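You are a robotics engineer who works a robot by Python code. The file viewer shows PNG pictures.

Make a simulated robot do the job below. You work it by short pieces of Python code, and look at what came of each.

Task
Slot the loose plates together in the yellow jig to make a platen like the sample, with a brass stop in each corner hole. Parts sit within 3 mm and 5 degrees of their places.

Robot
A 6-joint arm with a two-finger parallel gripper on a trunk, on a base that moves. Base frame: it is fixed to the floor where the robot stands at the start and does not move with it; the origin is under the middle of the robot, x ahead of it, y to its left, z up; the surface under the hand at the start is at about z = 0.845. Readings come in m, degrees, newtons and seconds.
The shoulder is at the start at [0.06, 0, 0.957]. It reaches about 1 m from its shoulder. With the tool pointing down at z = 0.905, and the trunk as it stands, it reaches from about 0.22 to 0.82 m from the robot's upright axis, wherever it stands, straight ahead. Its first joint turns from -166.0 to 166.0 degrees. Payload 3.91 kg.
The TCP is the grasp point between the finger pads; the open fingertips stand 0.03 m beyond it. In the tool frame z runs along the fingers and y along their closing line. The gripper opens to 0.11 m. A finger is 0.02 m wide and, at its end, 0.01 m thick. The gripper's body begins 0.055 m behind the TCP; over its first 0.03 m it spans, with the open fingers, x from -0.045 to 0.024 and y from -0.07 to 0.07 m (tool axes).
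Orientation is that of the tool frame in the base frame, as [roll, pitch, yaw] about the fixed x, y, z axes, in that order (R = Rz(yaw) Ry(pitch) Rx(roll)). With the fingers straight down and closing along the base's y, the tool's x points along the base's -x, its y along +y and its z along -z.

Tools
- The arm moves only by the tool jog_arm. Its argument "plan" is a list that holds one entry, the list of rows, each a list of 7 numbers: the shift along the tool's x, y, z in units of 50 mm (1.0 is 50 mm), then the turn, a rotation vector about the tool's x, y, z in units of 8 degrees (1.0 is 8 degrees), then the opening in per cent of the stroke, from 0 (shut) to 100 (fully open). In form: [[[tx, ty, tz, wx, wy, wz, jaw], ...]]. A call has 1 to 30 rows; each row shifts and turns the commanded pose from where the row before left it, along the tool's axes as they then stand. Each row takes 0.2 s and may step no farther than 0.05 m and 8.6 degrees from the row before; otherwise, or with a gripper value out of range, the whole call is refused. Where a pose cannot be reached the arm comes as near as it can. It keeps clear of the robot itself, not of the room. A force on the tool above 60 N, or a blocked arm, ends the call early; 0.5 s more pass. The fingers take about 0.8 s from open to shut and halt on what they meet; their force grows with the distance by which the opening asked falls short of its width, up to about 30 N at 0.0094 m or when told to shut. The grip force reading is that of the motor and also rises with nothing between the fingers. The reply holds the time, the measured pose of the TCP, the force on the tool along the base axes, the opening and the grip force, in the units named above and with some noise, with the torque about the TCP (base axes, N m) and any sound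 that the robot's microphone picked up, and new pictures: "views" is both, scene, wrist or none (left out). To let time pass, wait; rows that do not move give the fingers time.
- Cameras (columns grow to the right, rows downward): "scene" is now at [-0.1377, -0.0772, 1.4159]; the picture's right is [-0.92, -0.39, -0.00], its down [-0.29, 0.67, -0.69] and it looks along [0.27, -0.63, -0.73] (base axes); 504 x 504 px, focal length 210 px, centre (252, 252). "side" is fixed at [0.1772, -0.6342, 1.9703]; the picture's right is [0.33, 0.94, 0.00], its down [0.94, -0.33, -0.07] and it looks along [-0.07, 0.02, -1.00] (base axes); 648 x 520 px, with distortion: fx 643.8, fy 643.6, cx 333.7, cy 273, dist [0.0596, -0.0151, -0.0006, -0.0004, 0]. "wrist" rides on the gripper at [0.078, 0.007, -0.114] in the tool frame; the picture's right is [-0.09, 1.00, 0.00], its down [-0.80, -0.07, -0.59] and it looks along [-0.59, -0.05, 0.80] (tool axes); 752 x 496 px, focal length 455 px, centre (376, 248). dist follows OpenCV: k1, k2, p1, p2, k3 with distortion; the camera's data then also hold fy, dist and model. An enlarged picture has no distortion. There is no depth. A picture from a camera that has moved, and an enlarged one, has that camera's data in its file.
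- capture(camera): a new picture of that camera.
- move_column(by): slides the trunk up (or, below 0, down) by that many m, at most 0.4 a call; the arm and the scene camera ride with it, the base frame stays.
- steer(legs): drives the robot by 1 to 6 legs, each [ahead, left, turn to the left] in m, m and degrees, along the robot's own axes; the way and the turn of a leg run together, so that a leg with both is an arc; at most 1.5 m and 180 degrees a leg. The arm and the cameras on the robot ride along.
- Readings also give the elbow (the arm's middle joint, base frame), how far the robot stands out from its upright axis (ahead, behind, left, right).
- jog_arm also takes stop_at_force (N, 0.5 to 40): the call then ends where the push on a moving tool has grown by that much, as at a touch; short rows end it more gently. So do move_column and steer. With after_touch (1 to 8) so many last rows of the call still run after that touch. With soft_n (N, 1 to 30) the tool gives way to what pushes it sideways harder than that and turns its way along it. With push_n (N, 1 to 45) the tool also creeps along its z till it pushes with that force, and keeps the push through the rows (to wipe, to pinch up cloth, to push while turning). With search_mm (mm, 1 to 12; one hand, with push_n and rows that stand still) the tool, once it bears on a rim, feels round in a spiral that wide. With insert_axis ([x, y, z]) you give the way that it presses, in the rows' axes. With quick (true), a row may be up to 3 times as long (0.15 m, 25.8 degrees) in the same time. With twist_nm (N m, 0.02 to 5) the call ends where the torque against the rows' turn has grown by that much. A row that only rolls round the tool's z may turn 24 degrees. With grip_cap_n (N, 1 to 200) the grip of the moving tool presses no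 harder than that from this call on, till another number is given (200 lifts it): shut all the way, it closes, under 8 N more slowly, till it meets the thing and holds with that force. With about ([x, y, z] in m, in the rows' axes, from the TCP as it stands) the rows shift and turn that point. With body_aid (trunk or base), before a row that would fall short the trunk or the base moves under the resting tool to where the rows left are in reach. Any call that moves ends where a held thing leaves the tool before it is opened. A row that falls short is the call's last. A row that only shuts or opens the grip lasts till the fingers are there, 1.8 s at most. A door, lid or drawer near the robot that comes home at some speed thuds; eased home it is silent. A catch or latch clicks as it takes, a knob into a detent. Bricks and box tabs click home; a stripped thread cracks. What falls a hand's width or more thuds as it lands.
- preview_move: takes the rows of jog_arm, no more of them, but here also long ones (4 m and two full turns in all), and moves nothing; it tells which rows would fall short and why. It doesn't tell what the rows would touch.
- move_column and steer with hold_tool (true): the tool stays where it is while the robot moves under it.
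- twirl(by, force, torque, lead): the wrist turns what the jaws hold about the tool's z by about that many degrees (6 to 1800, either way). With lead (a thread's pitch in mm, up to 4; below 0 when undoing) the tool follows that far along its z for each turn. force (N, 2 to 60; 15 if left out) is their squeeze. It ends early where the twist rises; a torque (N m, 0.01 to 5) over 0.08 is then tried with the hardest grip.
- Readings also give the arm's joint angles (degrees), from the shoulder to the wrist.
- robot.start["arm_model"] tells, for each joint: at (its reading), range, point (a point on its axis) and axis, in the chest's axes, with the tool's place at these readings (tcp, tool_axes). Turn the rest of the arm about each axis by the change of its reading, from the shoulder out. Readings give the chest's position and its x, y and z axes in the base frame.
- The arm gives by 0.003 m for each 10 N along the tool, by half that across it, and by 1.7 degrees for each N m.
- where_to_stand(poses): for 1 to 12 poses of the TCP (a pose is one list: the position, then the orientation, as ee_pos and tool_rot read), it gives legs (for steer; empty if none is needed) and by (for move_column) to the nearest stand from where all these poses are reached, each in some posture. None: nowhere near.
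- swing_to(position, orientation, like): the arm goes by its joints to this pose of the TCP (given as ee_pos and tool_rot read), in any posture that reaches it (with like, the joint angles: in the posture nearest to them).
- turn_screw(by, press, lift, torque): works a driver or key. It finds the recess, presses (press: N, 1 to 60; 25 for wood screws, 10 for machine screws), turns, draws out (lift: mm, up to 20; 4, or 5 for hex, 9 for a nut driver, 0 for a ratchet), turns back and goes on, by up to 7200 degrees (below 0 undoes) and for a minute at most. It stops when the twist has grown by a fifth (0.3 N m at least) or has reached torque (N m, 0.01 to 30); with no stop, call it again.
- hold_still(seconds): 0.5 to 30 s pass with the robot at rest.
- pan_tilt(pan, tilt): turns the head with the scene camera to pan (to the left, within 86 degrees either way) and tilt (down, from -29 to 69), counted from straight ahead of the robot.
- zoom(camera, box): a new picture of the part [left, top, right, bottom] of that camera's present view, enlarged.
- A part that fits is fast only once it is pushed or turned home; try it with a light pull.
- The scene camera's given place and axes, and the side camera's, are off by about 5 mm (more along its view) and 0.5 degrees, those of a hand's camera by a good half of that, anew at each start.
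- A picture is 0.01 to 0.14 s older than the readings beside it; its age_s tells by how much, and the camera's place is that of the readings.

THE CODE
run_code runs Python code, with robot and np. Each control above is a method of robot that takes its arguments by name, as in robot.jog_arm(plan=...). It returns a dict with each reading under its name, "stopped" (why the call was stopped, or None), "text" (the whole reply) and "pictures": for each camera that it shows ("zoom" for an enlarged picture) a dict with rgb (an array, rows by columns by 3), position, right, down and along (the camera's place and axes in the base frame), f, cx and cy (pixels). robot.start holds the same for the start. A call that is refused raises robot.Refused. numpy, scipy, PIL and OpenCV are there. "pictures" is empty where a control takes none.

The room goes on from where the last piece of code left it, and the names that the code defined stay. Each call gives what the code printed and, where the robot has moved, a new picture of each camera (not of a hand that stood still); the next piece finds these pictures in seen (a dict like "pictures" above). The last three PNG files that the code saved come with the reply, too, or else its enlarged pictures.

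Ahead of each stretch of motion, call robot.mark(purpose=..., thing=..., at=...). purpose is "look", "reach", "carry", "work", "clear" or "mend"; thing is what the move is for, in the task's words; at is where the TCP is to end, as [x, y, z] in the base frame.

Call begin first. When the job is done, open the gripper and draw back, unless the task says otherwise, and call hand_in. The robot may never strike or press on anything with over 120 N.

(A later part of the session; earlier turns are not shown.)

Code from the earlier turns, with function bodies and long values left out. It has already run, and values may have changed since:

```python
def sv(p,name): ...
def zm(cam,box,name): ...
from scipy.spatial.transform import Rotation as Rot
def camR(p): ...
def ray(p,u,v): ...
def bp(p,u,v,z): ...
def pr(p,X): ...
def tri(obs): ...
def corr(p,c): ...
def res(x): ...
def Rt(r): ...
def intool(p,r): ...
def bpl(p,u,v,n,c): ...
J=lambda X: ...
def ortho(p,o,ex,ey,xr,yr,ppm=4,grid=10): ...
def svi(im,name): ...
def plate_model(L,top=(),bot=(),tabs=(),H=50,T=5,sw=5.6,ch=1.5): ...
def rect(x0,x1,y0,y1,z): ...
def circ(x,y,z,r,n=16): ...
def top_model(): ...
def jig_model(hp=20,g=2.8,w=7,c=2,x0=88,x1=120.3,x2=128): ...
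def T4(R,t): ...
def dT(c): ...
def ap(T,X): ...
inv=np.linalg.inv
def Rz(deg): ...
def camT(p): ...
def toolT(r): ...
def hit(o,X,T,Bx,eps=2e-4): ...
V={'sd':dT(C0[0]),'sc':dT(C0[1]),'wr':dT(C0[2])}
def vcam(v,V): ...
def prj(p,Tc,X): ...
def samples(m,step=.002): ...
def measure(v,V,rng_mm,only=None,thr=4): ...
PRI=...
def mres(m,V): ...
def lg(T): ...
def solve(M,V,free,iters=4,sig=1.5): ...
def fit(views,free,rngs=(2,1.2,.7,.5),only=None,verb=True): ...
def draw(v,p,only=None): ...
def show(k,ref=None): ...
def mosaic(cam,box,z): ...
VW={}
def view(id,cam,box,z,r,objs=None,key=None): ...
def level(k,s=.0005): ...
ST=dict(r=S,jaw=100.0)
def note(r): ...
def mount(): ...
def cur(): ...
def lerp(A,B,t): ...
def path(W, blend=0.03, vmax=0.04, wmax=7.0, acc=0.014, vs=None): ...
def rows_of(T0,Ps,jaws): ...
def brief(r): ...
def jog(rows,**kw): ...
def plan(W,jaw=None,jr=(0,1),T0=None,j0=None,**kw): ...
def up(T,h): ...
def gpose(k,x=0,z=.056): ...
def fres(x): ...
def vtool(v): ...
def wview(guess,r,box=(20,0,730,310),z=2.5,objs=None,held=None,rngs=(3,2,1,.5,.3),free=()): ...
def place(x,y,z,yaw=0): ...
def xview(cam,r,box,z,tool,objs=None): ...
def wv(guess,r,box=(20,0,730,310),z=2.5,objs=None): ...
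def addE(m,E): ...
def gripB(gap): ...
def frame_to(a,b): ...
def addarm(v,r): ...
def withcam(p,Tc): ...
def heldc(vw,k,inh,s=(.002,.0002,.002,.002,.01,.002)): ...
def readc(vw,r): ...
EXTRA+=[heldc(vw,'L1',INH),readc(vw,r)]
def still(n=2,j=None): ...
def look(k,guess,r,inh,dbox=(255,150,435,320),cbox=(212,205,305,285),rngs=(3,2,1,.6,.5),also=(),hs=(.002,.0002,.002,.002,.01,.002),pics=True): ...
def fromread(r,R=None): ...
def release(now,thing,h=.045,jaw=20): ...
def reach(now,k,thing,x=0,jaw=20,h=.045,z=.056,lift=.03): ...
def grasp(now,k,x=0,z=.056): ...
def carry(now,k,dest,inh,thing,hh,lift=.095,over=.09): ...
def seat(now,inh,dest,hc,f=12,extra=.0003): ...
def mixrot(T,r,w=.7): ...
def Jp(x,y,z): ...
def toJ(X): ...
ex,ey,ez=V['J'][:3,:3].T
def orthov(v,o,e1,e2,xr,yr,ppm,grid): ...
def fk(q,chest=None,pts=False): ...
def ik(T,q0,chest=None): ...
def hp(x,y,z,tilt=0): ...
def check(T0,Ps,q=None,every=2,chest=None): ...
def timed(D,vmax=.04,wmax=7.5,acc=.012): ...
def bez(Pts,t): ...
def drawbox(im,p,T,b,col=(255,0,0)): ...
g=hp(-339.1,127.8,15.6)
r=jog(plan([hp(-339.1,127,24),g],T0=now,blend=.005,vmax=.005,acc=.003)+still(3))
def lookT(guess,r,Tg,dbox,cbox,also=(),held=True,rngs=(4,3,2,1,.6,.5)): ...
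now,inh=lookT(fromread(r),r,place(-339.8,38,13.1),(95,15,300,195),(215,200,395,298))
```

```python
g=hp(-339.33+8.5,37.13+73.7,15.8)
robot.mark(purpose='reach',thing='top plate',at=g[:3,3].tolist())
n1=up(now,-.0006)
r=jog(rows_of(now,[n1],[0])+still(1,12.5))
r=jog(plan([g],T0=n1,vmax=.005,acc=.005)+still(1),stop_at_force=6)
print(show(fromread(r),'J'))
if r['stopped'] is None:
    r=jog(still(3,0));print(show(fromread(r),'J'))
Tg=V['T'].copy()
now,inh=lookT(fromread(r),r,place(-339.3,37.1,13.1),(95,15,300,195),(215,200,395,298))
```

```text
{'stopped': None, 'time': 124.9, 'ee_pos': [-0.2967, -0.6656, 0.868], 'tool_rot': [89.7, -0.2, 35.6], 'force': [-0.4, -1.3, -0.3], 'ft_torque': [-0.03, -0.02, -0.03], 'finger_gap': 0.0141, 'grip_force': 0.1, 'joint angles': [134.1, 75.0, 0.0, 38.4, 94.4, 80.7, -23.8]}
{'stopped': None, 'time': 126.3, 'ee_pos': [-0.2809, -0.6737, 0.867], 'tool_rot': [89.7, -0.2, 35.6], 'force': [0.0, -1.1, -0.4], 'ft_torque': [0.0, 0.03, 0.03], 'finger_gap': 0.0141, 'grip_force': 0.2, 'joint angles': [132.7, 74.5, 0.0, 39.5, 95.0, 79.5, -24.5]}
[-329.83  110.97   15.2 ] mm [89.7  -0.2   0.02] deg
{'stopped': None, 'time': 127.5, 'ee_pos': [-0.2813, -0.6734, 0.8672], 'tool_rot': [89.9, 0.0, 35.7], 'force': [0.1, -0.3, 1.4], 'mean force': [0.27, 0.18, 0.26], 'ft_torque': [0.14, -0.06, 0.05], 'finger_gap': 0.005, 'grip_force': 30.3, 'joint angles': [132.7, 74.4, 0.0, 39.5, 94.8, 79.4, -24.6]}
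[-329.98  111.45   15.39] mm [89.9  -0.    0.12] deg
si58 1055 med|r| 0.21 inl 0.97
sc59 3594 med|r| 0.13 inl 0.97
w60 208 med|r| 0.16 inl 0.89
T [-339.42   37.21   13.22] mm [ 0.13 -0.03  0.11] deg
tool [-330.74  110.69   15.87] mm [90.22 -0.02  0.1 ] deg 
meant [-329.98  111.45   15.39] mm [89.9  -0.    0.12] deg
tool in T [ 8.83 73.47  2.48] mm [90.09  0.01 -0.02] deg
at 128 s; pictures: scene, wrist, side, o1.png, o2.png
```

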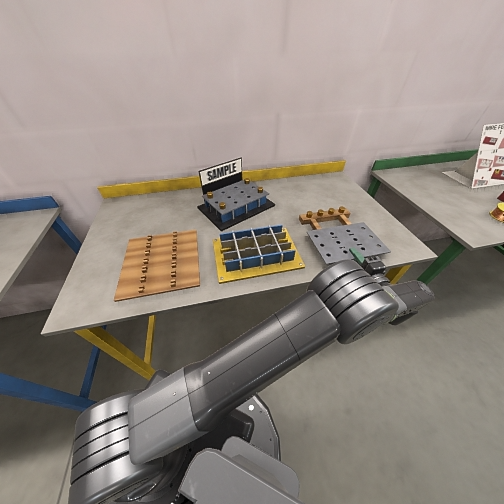

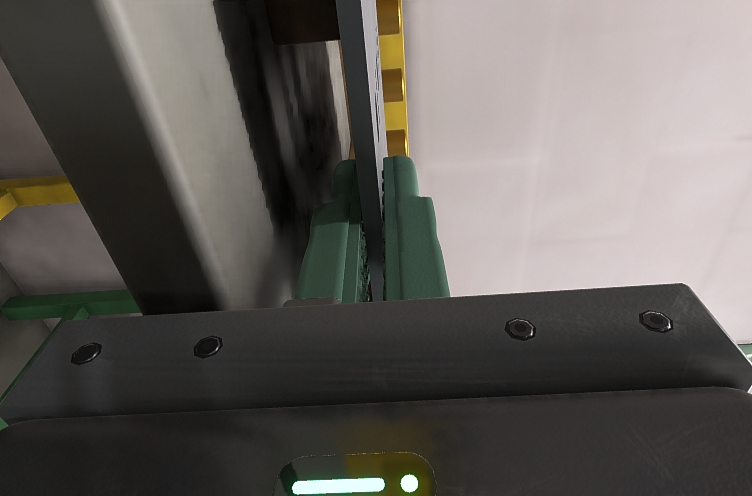

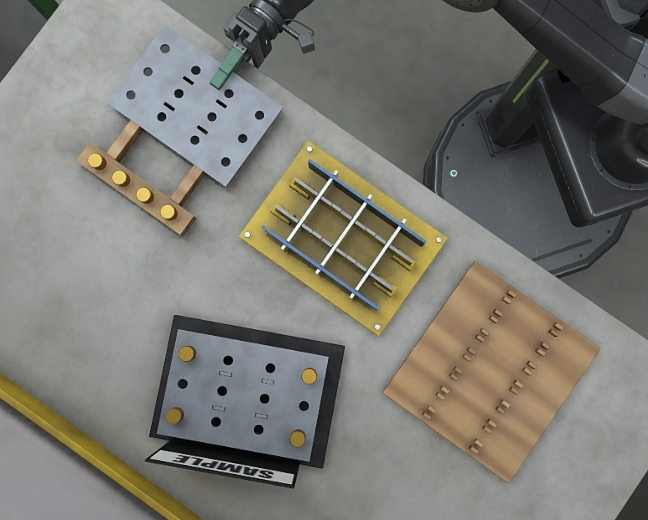

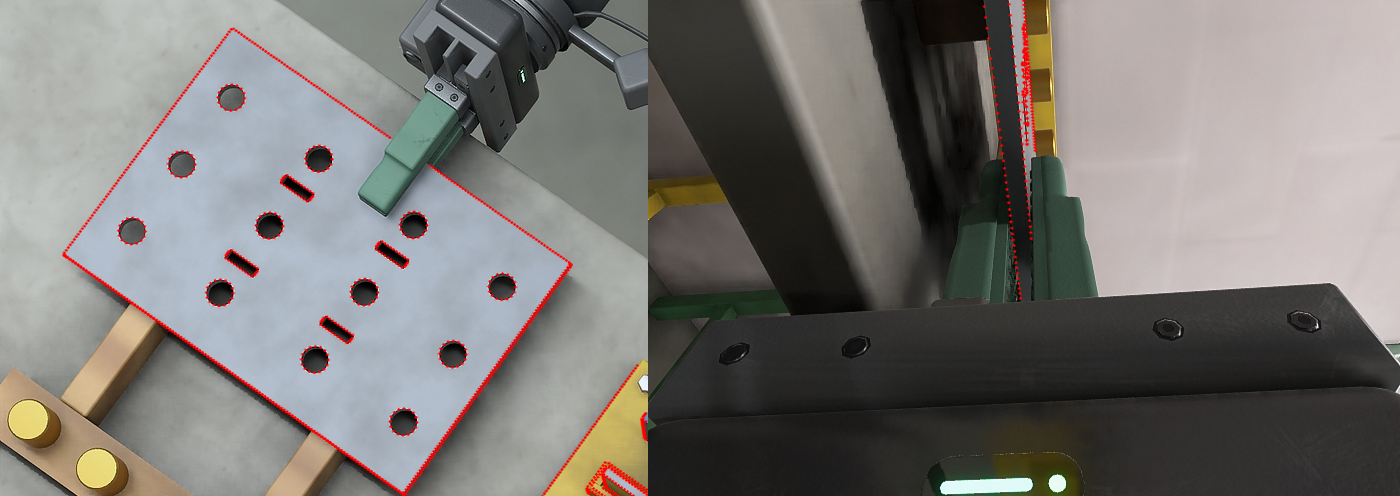

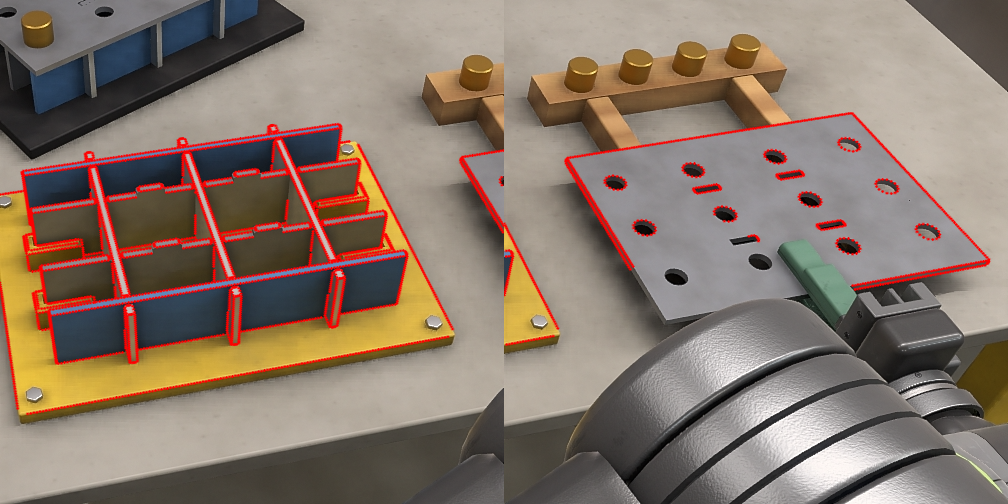

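```python
robot.mark(purpose='carry',thing='top plate',at=hp(16.5,102,57.5)[:3,3].tolist())
r=jog(plan([up(now,.022)],T0=now,vmax=.005,acc=.002)+still(4))
print(np.array(r['ft_torque'])@V['J'][:3,:3])
now,inh=lookT(fromread(r),r,fromread(r)@inh,(95,15,300,195),(215,200,395,298))
```

```text
{'stopped': None, 'time': 130.4, 'ee_pos': [-0.2818, -0.6741, 0.8896], 'tool_rot': [89.8, 0.4, 35.6], 'force': [1.0, -0.1, -15.2], 'mean force': [0.13, -0.01, -15.27], 'ft_torque': [0.94, 0.55, 0.01], 'finger_gap': 0.0051, 'grip_force': 29.9, 'joint angles': [132.7, 72.2, 0.0, 40.4, 94.8, 79.4, -23.7]}
[ 1.0845 -0.0996  0.0101]
si61 1049 med|r| 0.27 inl 0.99
sc62 3504 med|r| 0.14 inl 0.97
w63 204 med|r| 0.25 inl 0.85
T [-339.54   36.53   35.19] mm [0.33 0.11 0.1 ] deg
tool [-329.93  110.62   38.11] mm [90.13  0.21  0.04] deg 
meant [-330.2   111.69   37.55] mm [89.8   0.4   0.02] deg
tool in T [ 9.73 74.09  2.51] mm [89.8   0.1  -0.06] deg
at 130 s; pictures: scene, wrist, side, o1.png, o2.png
```

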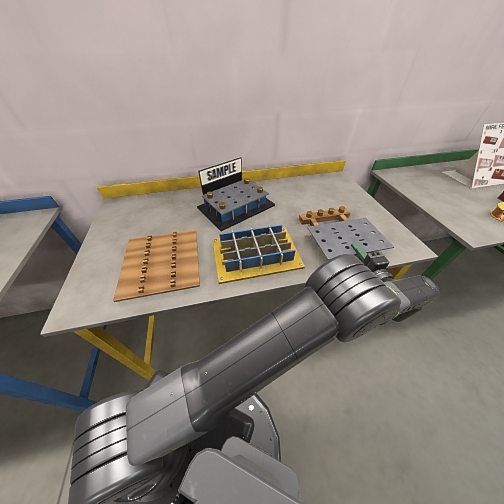

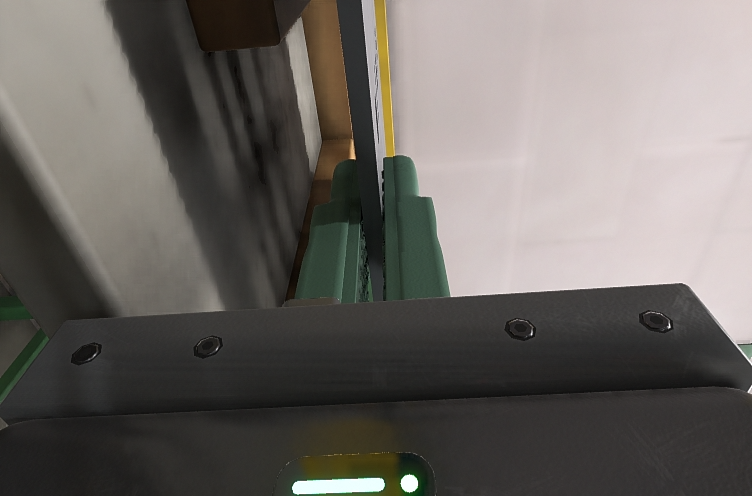

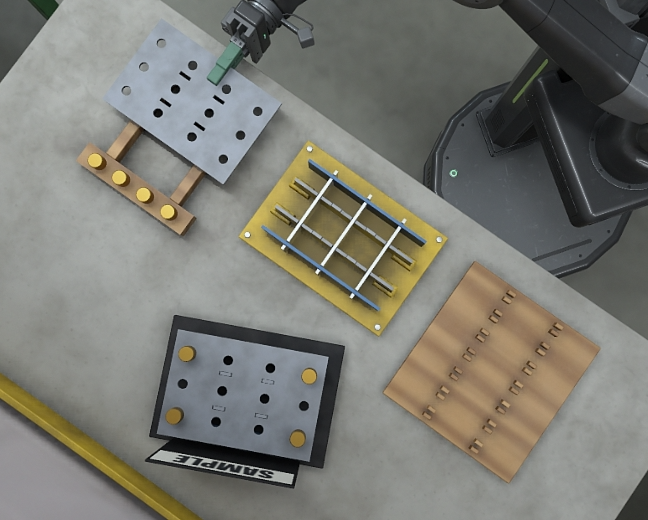

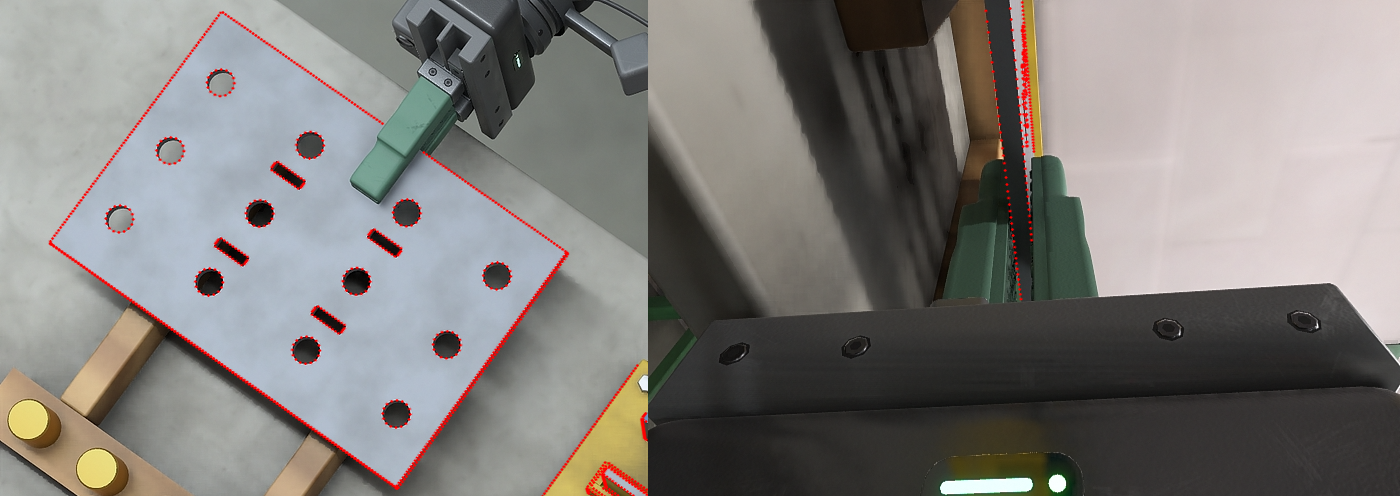

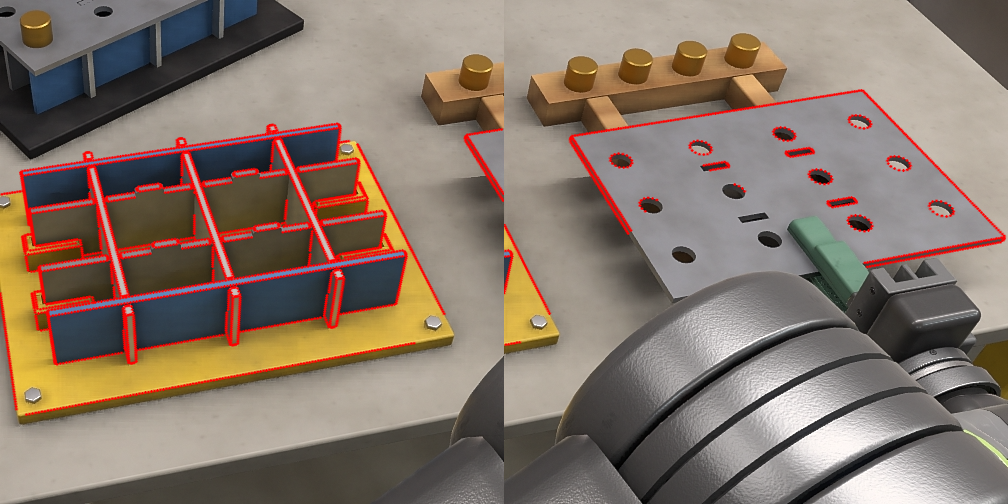

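```python
inh=inv(T4(Rot.from_euler('x',89.8,degrees=True).as_matrix(),[.009,.0737,.0025]))
now=V['T']@inv(inh)
W=[place(-325,35,82)@inv(inh),place(0,30,80)@inv(inh),place(7.5,30,70)@inv(inh)]
rows=plan(W,T0=now,blend=[.03,.03],vmax=.024,acc=.004);print(len(rows))
r=jog((rows+still(3))[:30])
now,inh=lookT(fromread(r),r,fromread(r)@inh,(255,140,440,315),(208,205,308,298))
```

```text
21
{'stopped': None, 'time': 135.3, 'ee_pos': [0.0048, -0.478, 0.9239], 'tool_rot': [89.7, -0.1, 35.5], 'force': [0.3, 0.5, -15.5], 'mean force': [-0.34, -0.35, -15.17], 'ft_torque': [0.98, 0.58, 0.01], 'finger_gap': 0.0051, 'grip_force': 30.0, 'joint angles': [122.8, 45.9, 0.0, 104.6, 109.2, 79.8, -62.4]}
si64 1509 med|r| 0.24 inl 1.00
w66 806 med|r| 0.37 inl 0.78
T [ 6.74 29.5  68.68] mm [0.34 0.01 0.03] deg
tool [ 16.05 103.84  72.27] mm [89.93 -0.08 -0.11] deg 
meant [ 15.79 105.03  72.4 ] mm [89.7  -0.1  -0.08] deg
tool in T [ 9.36 74.36  3.15] mm [89.59 -0.09 -0.14] deg
at 135 s; pictures: scene, wrist, side, o1.png, o2.png
```

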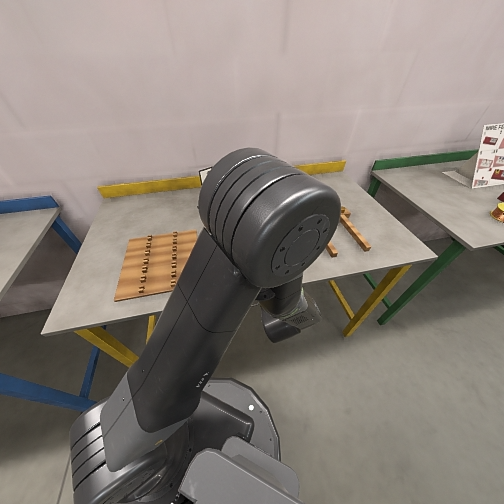

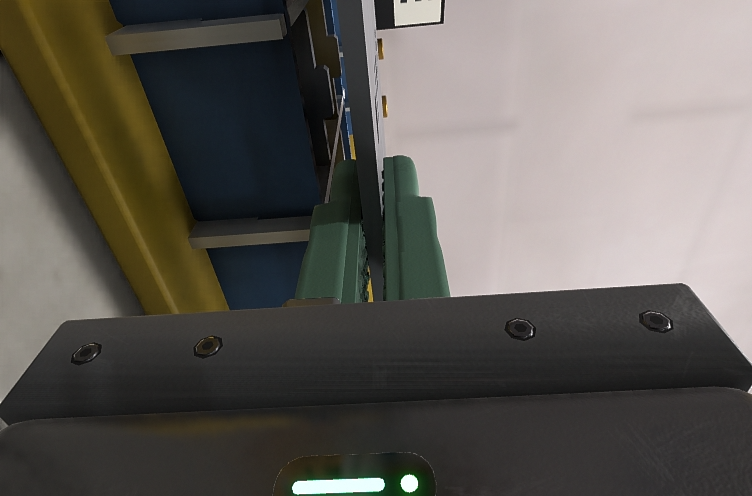

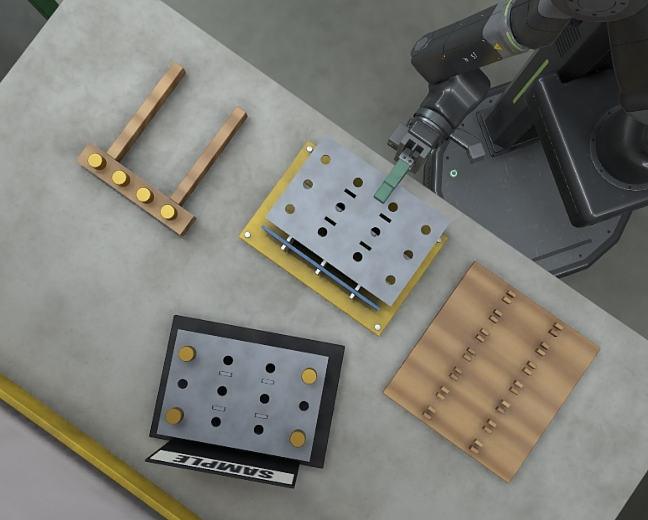

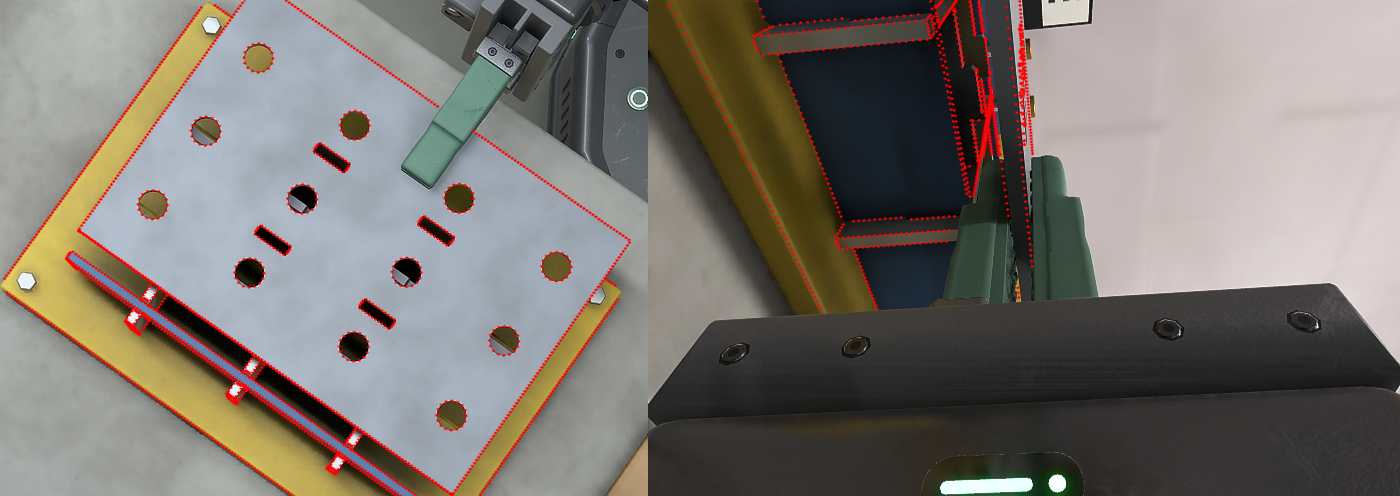

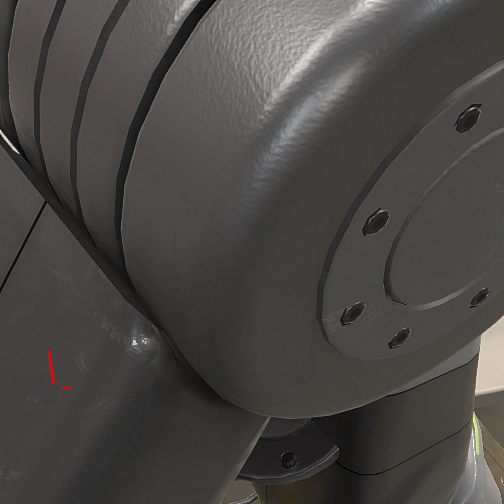

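```python
def lookT2(guess,r,Tg,also=(),rngs=(3,2,1,.6,.5),reuse=False,dbox=(255,135,455,322)):
    V['T']=Tg
    if reuse: vd,_,vw=ST['last']
    else: vd=xview('side',r,dbox,5,guess);vw=wv(guess,r,box=(20,0,450,310),z=3)
    n0=len(EXTRA);EXTRA.append(readc(vw,r))
    try:
        fit([vd],['T'],rngs=(4,3,2,1),verb=False)
        fit([vd,vw],['T',vw['id']]+list(also),rngs=rngs)
    finally: del EXTRA[n0:]
    vw['tool']=vtool(vw)
    print('T',show('T','J'));print('tool',show(vw['tool'],'J'),'\nmeant',show(guess,'J'));print('tool in T',show(vw['tool'],'T'))
    for a in also: print(a,show(a,'J'))
    p=robot.zoom(camera='side',box=list(dbox))['pictures']['zoom']
    svi(np.hstack([draw(vd,p)[:496],draw(vw,vw['full'])]),'o1');ST['last']=(vd,None,vw)
    return vw['tool'],inv(vw['tool'])@V['T']
now,inh=lookT2(now,r,V['T'],reuse=True)
g=place(7.3,28.4,54.7)@inv(inh);print(show(g,'J'))
r=jog(plan([up(g,.009),g],T0=now,blend=.002,vmax=.003,acc=.002)+still(3),stop_at_force=22)
now,inh=lookT2(fromread(r),r,place(7.3,28.4,55))
```

```text
si64 1509 med|r| 0.24 inl 0.99
w66 809 med|r| 0.34 inl 0.77
T [ 6.75 29.44 69.04] mm [ 0.1  -0.07  0.03] deg
tool [ 16.07 103.84  72.31] mm [89.95 -0.08 -0.12] deg 
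meant [ 16.05 103.84  72.27] mm [89.93 -0.08 -0.11] deg
tool in T [ 9.35 74.41  3.12] mm [89.85 -0.01 -0.15] deg
[ 16.65 102.81  57.82] mm [89.85 -0.01 -0.15] deg
{'stopped': None, 'time': 137.4, 'ee_pos': [0.0058, -0.4789, 0.9103], 'tool_rot': [89.7, -0.1, 35.5], 'force': [-1.3, -1.0, -14.9], 'mean force': [-0.2, 0.12, -15.26], 'ft_torque': [0.98, 0.54, -0.04], 'finger_gap': 0.0051, 'grip_force': 29.8, 'joint angles': [122.6, 48.2, 0.0, 104.5, 109.7, 80.5, -64.5]}
si67 1649 med|r| 0.22 inl 0.99
w68 459 med|r| 0.47 inl 0.73
T [ 7.94 28.41 54.98] mm [ 0.3  -0.2   0.02] deg
tool [ 17.18 102.86  58.01] mm [89.7  -0.11 -0.08] deg 
meant [ 16.59 102.93  58.05] mm [89.7  -0.1  -0.08] deg
tool in T [ 9.27 74.46  2.61] mm [89.4  0.1 -0.1] deg
at 137 s; pictures: scene, wrist, side, o1.png
```

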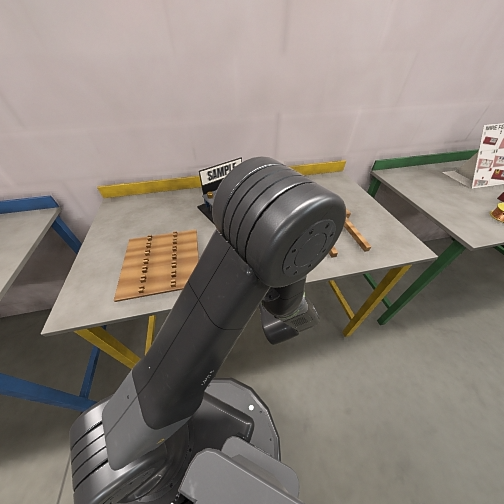

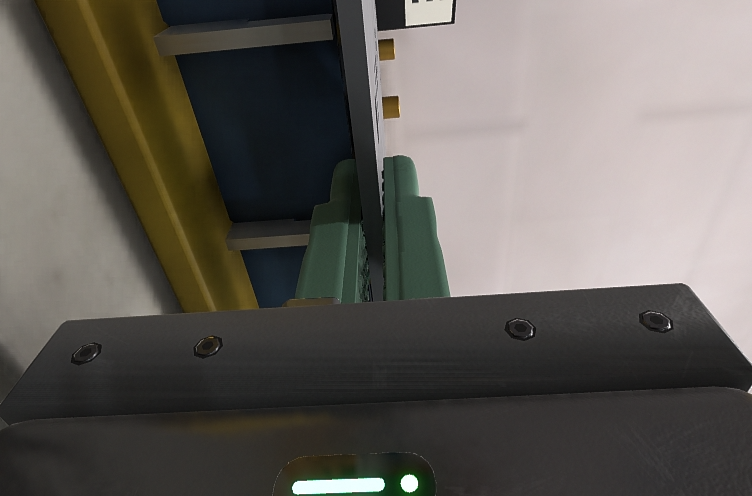

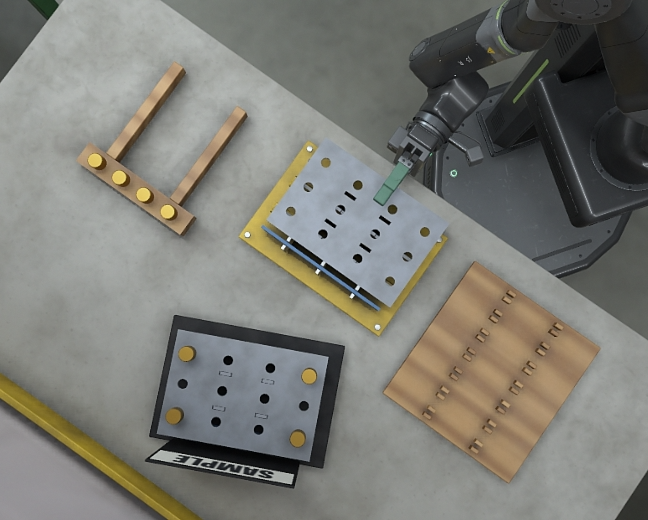

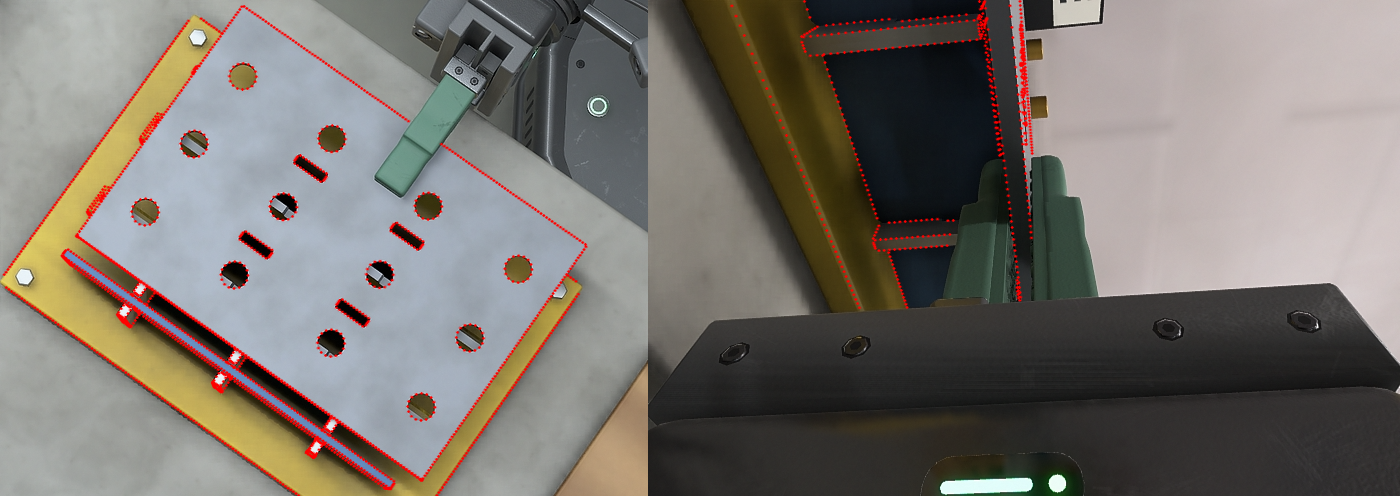

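```python
n1=up(now,-.0007)
r=jog(rows_of(now,[n1],[0])+still(2))
g=hp(7.9+16.2,28.4+102.6,57.5)
robot.mark(purpose='reach',thing='top plate',at=g[:3,3].tolist())
r=jog(still(1,12.5)+plan([g],T0=n1,j0=12.5,vmax=.012,acc=.006)+still(1,12.5))
now,inh=lookT2(fromread(r),r,place(7.9,28.4,55))
```

```text
{'stopped': None, 'time': 138.1, 'ee_pos': [0.0058, -0.4788, 0.9104], 'tool_rot': [89.7, -0.1, 35.5], 'force': [-1.1, 0.5, -14.3], 'mean force': [0.06, -0.26, -15.29], 'ft_torque': [0.99, 0.5, -0.01], 'finger_gap': 0.0051, 'grip_force': 29.6, 'joint angles': [122.6, 48.2, 0.0, 104.5, 109.7, 80.5, -64.5]}
{'stopped': None, 'time': 140.6, 'ee_pos': [-0.0054, -0.451, 0.9086], 'tool_rot': [89.8, 0.1, 35.4], 'force': [-0.5, -0.6, 0.1], 'ft_torque': [-0.02, -0.02, 0.0], 'finger_gap': 0.0141, 'grip_force': 0.0, 'joint angles': [126.0, 47.9, 0.0, 107.0, 106.9, 82.5, -66.4]}
si69 1647 med|r| 0.23 inl 0.99
w70 876 med|r| 0.45 inl 0.71
T [ 7.77 28.03 55.03] mm [0.07 0.03 0.09] deg
tool [ 24.32 130.98  56.98] mm [89.9   0.21 -0.13] deg 
meant [ 23.86 131.49  56.69] mm [89.8   0.1  -0.18] deg
tool in T [ 16.7  102.93   1.83] mm [89.83  0.18 -0.22] deg
at 141 s; pictures: scene, wrist, side, o1.png
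```

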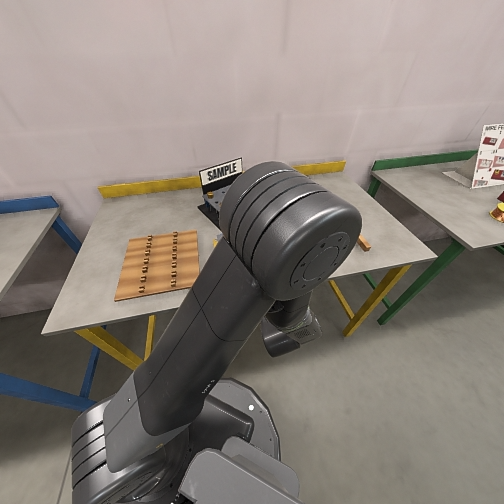

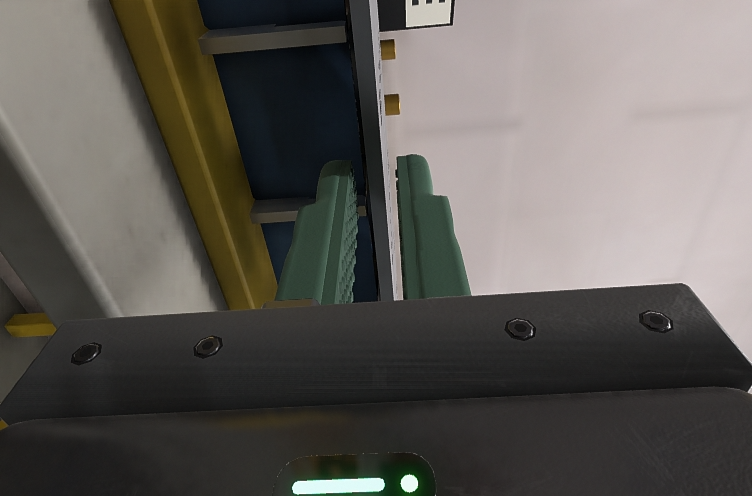

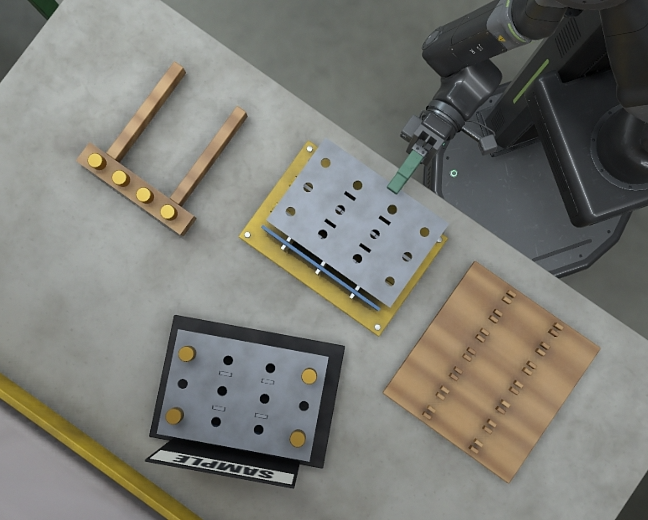

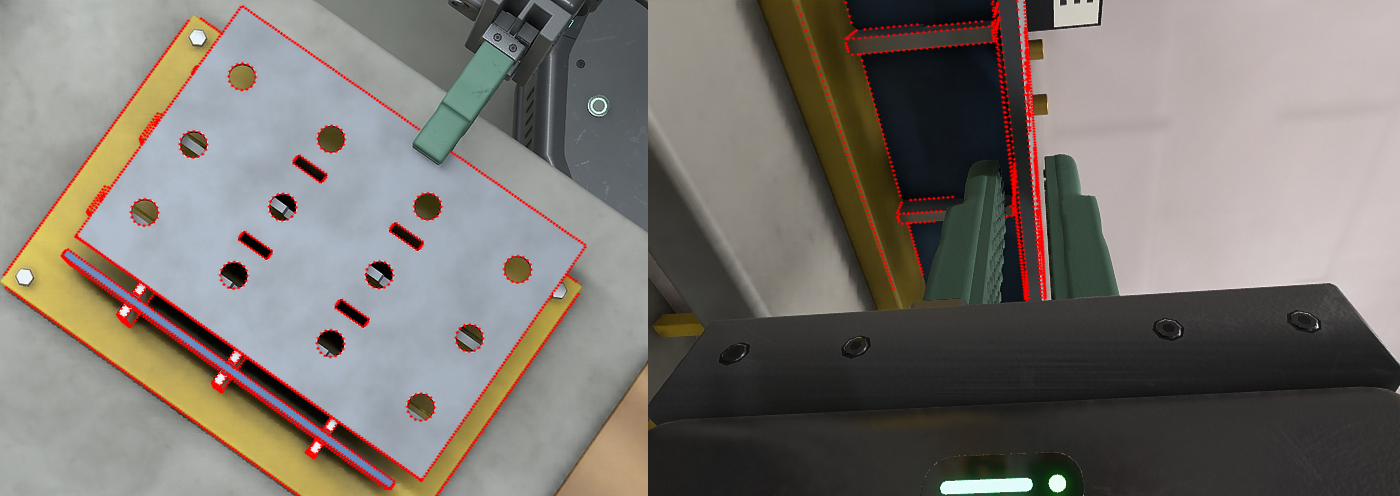

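```python
r=jog(still(2,0))
inh=inv(T4((inv(V['T'])@now)[:3,:3],[.0167,.10293,.0025]))
g=place(0.9,4.0,55.4,-.19)@inv(inh)
robot.mark(purpose='work',thing='top plate',at=(place(.4,0,50.2,-.19)@inv(inh))[:3,3].tolist())
r=jog(plan([g],T0=now,vmax=.004,acc=.002)+still(3),stop_at_force=16)
print(np.array(r['mean force'])@V['J'][:3,:3])
now,inh=lookT2(fromread(r),r,place(.9,4,55),also=['B1','B2'])
zm('side',[300,200,390,272],'sd_tab')
```

```text
{'stopped': None, 'time': 141.6, 'ee_pos': [-0.0058, -0.4506, 0.909], 'tool_rot': [89.8, 0.0, 35.4], 'force': [-0.5, 0.5, 0.4], 'mean force': [0.11, 0.17, -0.09], 'ft_torque': [0.04, -0.02, 0.0], 'finger_gap': 0.0046, 'grip_force': 29.9, 'joint angles': [126.1, 47.8, 0.0, 107.0, 106.8, 82.5, -66.2]}
{'stopped': None, 'time': 143.8, 'ee_pos': [0.0026, -0.4756, 0.9102], 'tool_rot': [90.1, 0.0, 35.6], 'force': [0.0, 2.4, -4.4], 'mean force': [-0.8, 2.19, -4.32], 'ft_torque': [0.16, 0.05, 0.06], 'finger_gap': 0.0046, 'grip_force': 29.9, 'joint angles': [123.1, 47.9, 0.0, 104.7, 109.0, 80.3, -64.4]}
[ 0.6238  2.2466 -4.32  ]
si71 1249 med|r| 0.18 inl 0.99
w72 626 med|r| 0.46 inl 0.72
T [ 1.49  4.09 54.94] mm [ 0.38 -0.04  0.24] deg
tool [ 17.59 107.43  58.15] mm [90.21  0.02 -0.03] deg 
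meant [ 16.59 107.51  58.22] mm [90.1  -0.    0.02] deg
tool in T [ 16.53 103.29   2.51] mm [89.83  0.06 -0.27] deg
B1 [ 0.06 66.97  0.26] mm [-0.02  0.02 -0.11] deg
B2 [  1.31 -67.53   0.05] mm [-0.   -0.   -0.05] deg
sd_tab (520, 648, 3) {'position': array([ 0.1772, -0.6342,  1.9703]), 'right': array([0.3273, 0.9449, 0.    ]), 'down': array([ 0.9423, -0.3263, -0.0747]), 'along': array([-0.0706,  0.0244, -0.9972]), 'f': 4638.5, 'cx': 242.6, 'cy': 526.2, 'age_s': 0.101}
at 144 s; pictures: scene, wrist, side, o1.png, sd_tab.png
```

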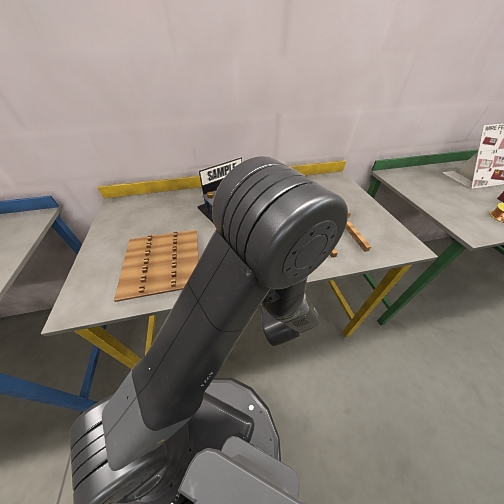

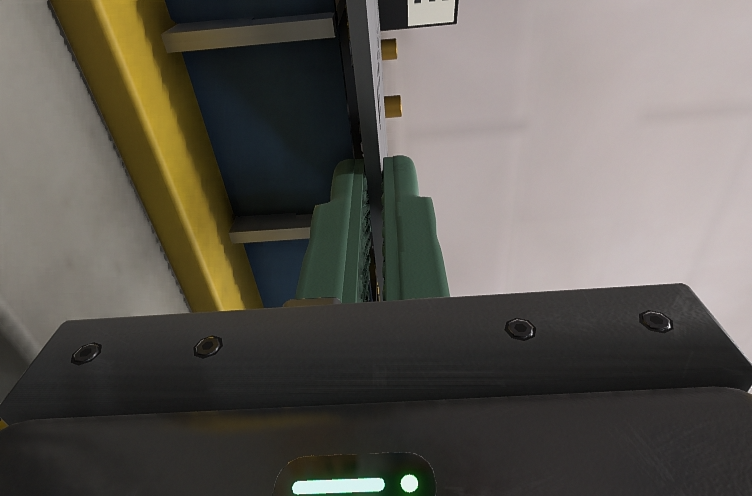

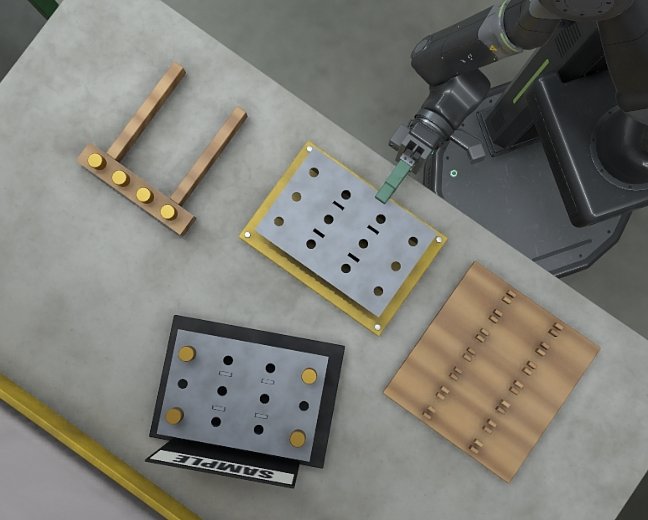

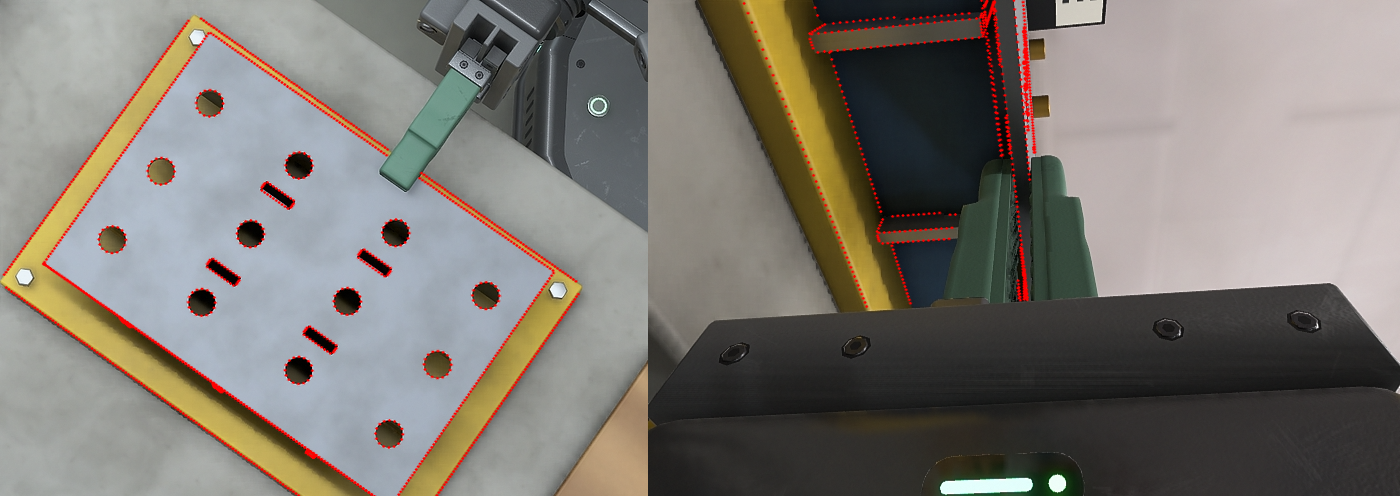

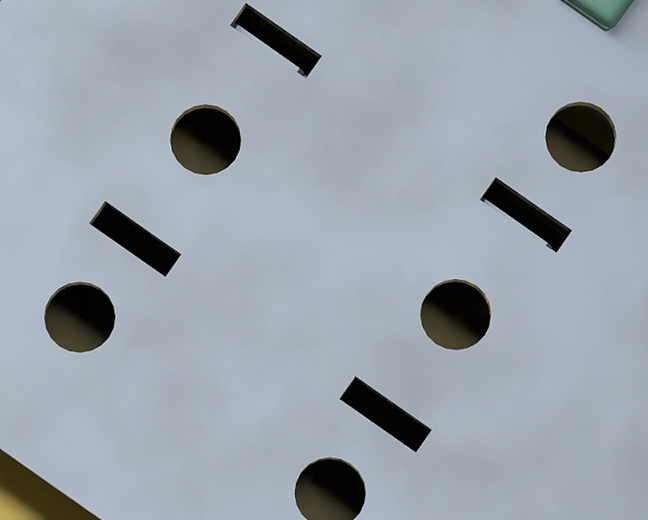

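```python
def slots(z=55):
    ps=[withcam(p,vcam(VW['d0'],V)) for p in [robot.zoom(camera='side',box=[290,190,398,277])['pictures']['zoom']]]
    ims=[[ortho(ps[0],Jp(0,0,z),ex,ey,(x-15,x+15),(y-8,y+10),18,2) for x in(-35,35)] for y in(28,-28)]
    im=np.vstack([np.hstack(a) for a in ims]);svi((255*(im/255.)**.6).astype(np.uint8),'o2')
slots()
```

```text
at 144 s; pictures: o2.png
```

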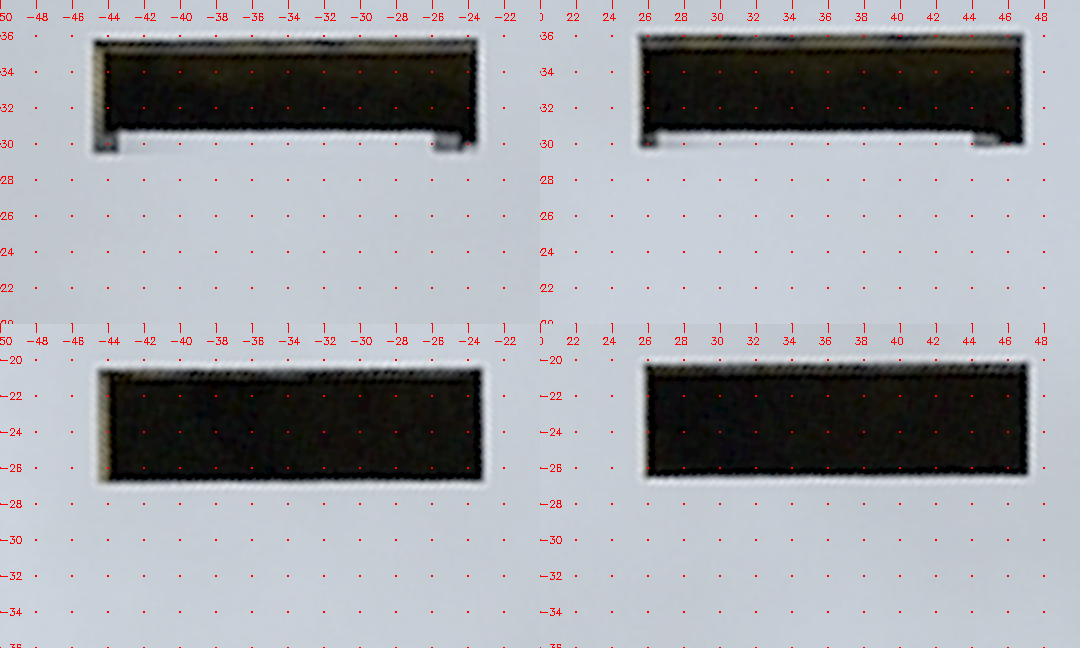

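```python
g=place(0.3,-.8,55,-.15)@inv(inh);g[:3,:3]=Rz(-.39)@now[:3,:3];g[2,3]=now[2,3]-.0013
m=lerp(now,g,.3);m[2,3]=g[2,3]
r=jog(plan([m,g],T0=now,blend=.0005,vmax=.001,acc=.002)+still(3),stop_at_force=14)
print(np.array(r.get('mean force',r['force']))@V['J'][:3,:3])
now,inh=lookT2(fromread(r),r,place(.4,-.5,53.5))
slots()
```

```text
{'stopped': None, 'time': 145.8, 'ee_pos': [0.0054, -0.4777, 0.91], 'tool_rot': [89.8, -0.1, 35.2], 'force': [-1.6, 4.6, 3.5], 'mean force': [-1.27, 5.18, 3.64], 'ft_torque': [0.15, 0.03, 0.09], 'finger_gap': 0.0046, 'grip_force': 29.5, 'joint angles': [122.6, 48.3, 0.0, 104.5, 109.9, 80.3, -64.7]}
[1.9807 4.9519 3.6401]
si73 1213 med|r| 0.20 inl 1.00
w74 580 med|r| 0.54 inl 0.69
T [ 0.72  0.72 54.16] mm [ 0.49  0.   -0.  ] deg
tool [ 17.32 103.88  57.7 ] mm [89.95  0.01 -0.38] deg 
meant [ 16.62 104.39  58.17] mm [89.8  -0.1  -0.38] deg
tool in T [ 16.6  103.19   2.65] mm [89.46  0.01 -0.38] deg
at 146 s; pictures: scene, wrist, side, o1.png, o2.png
```

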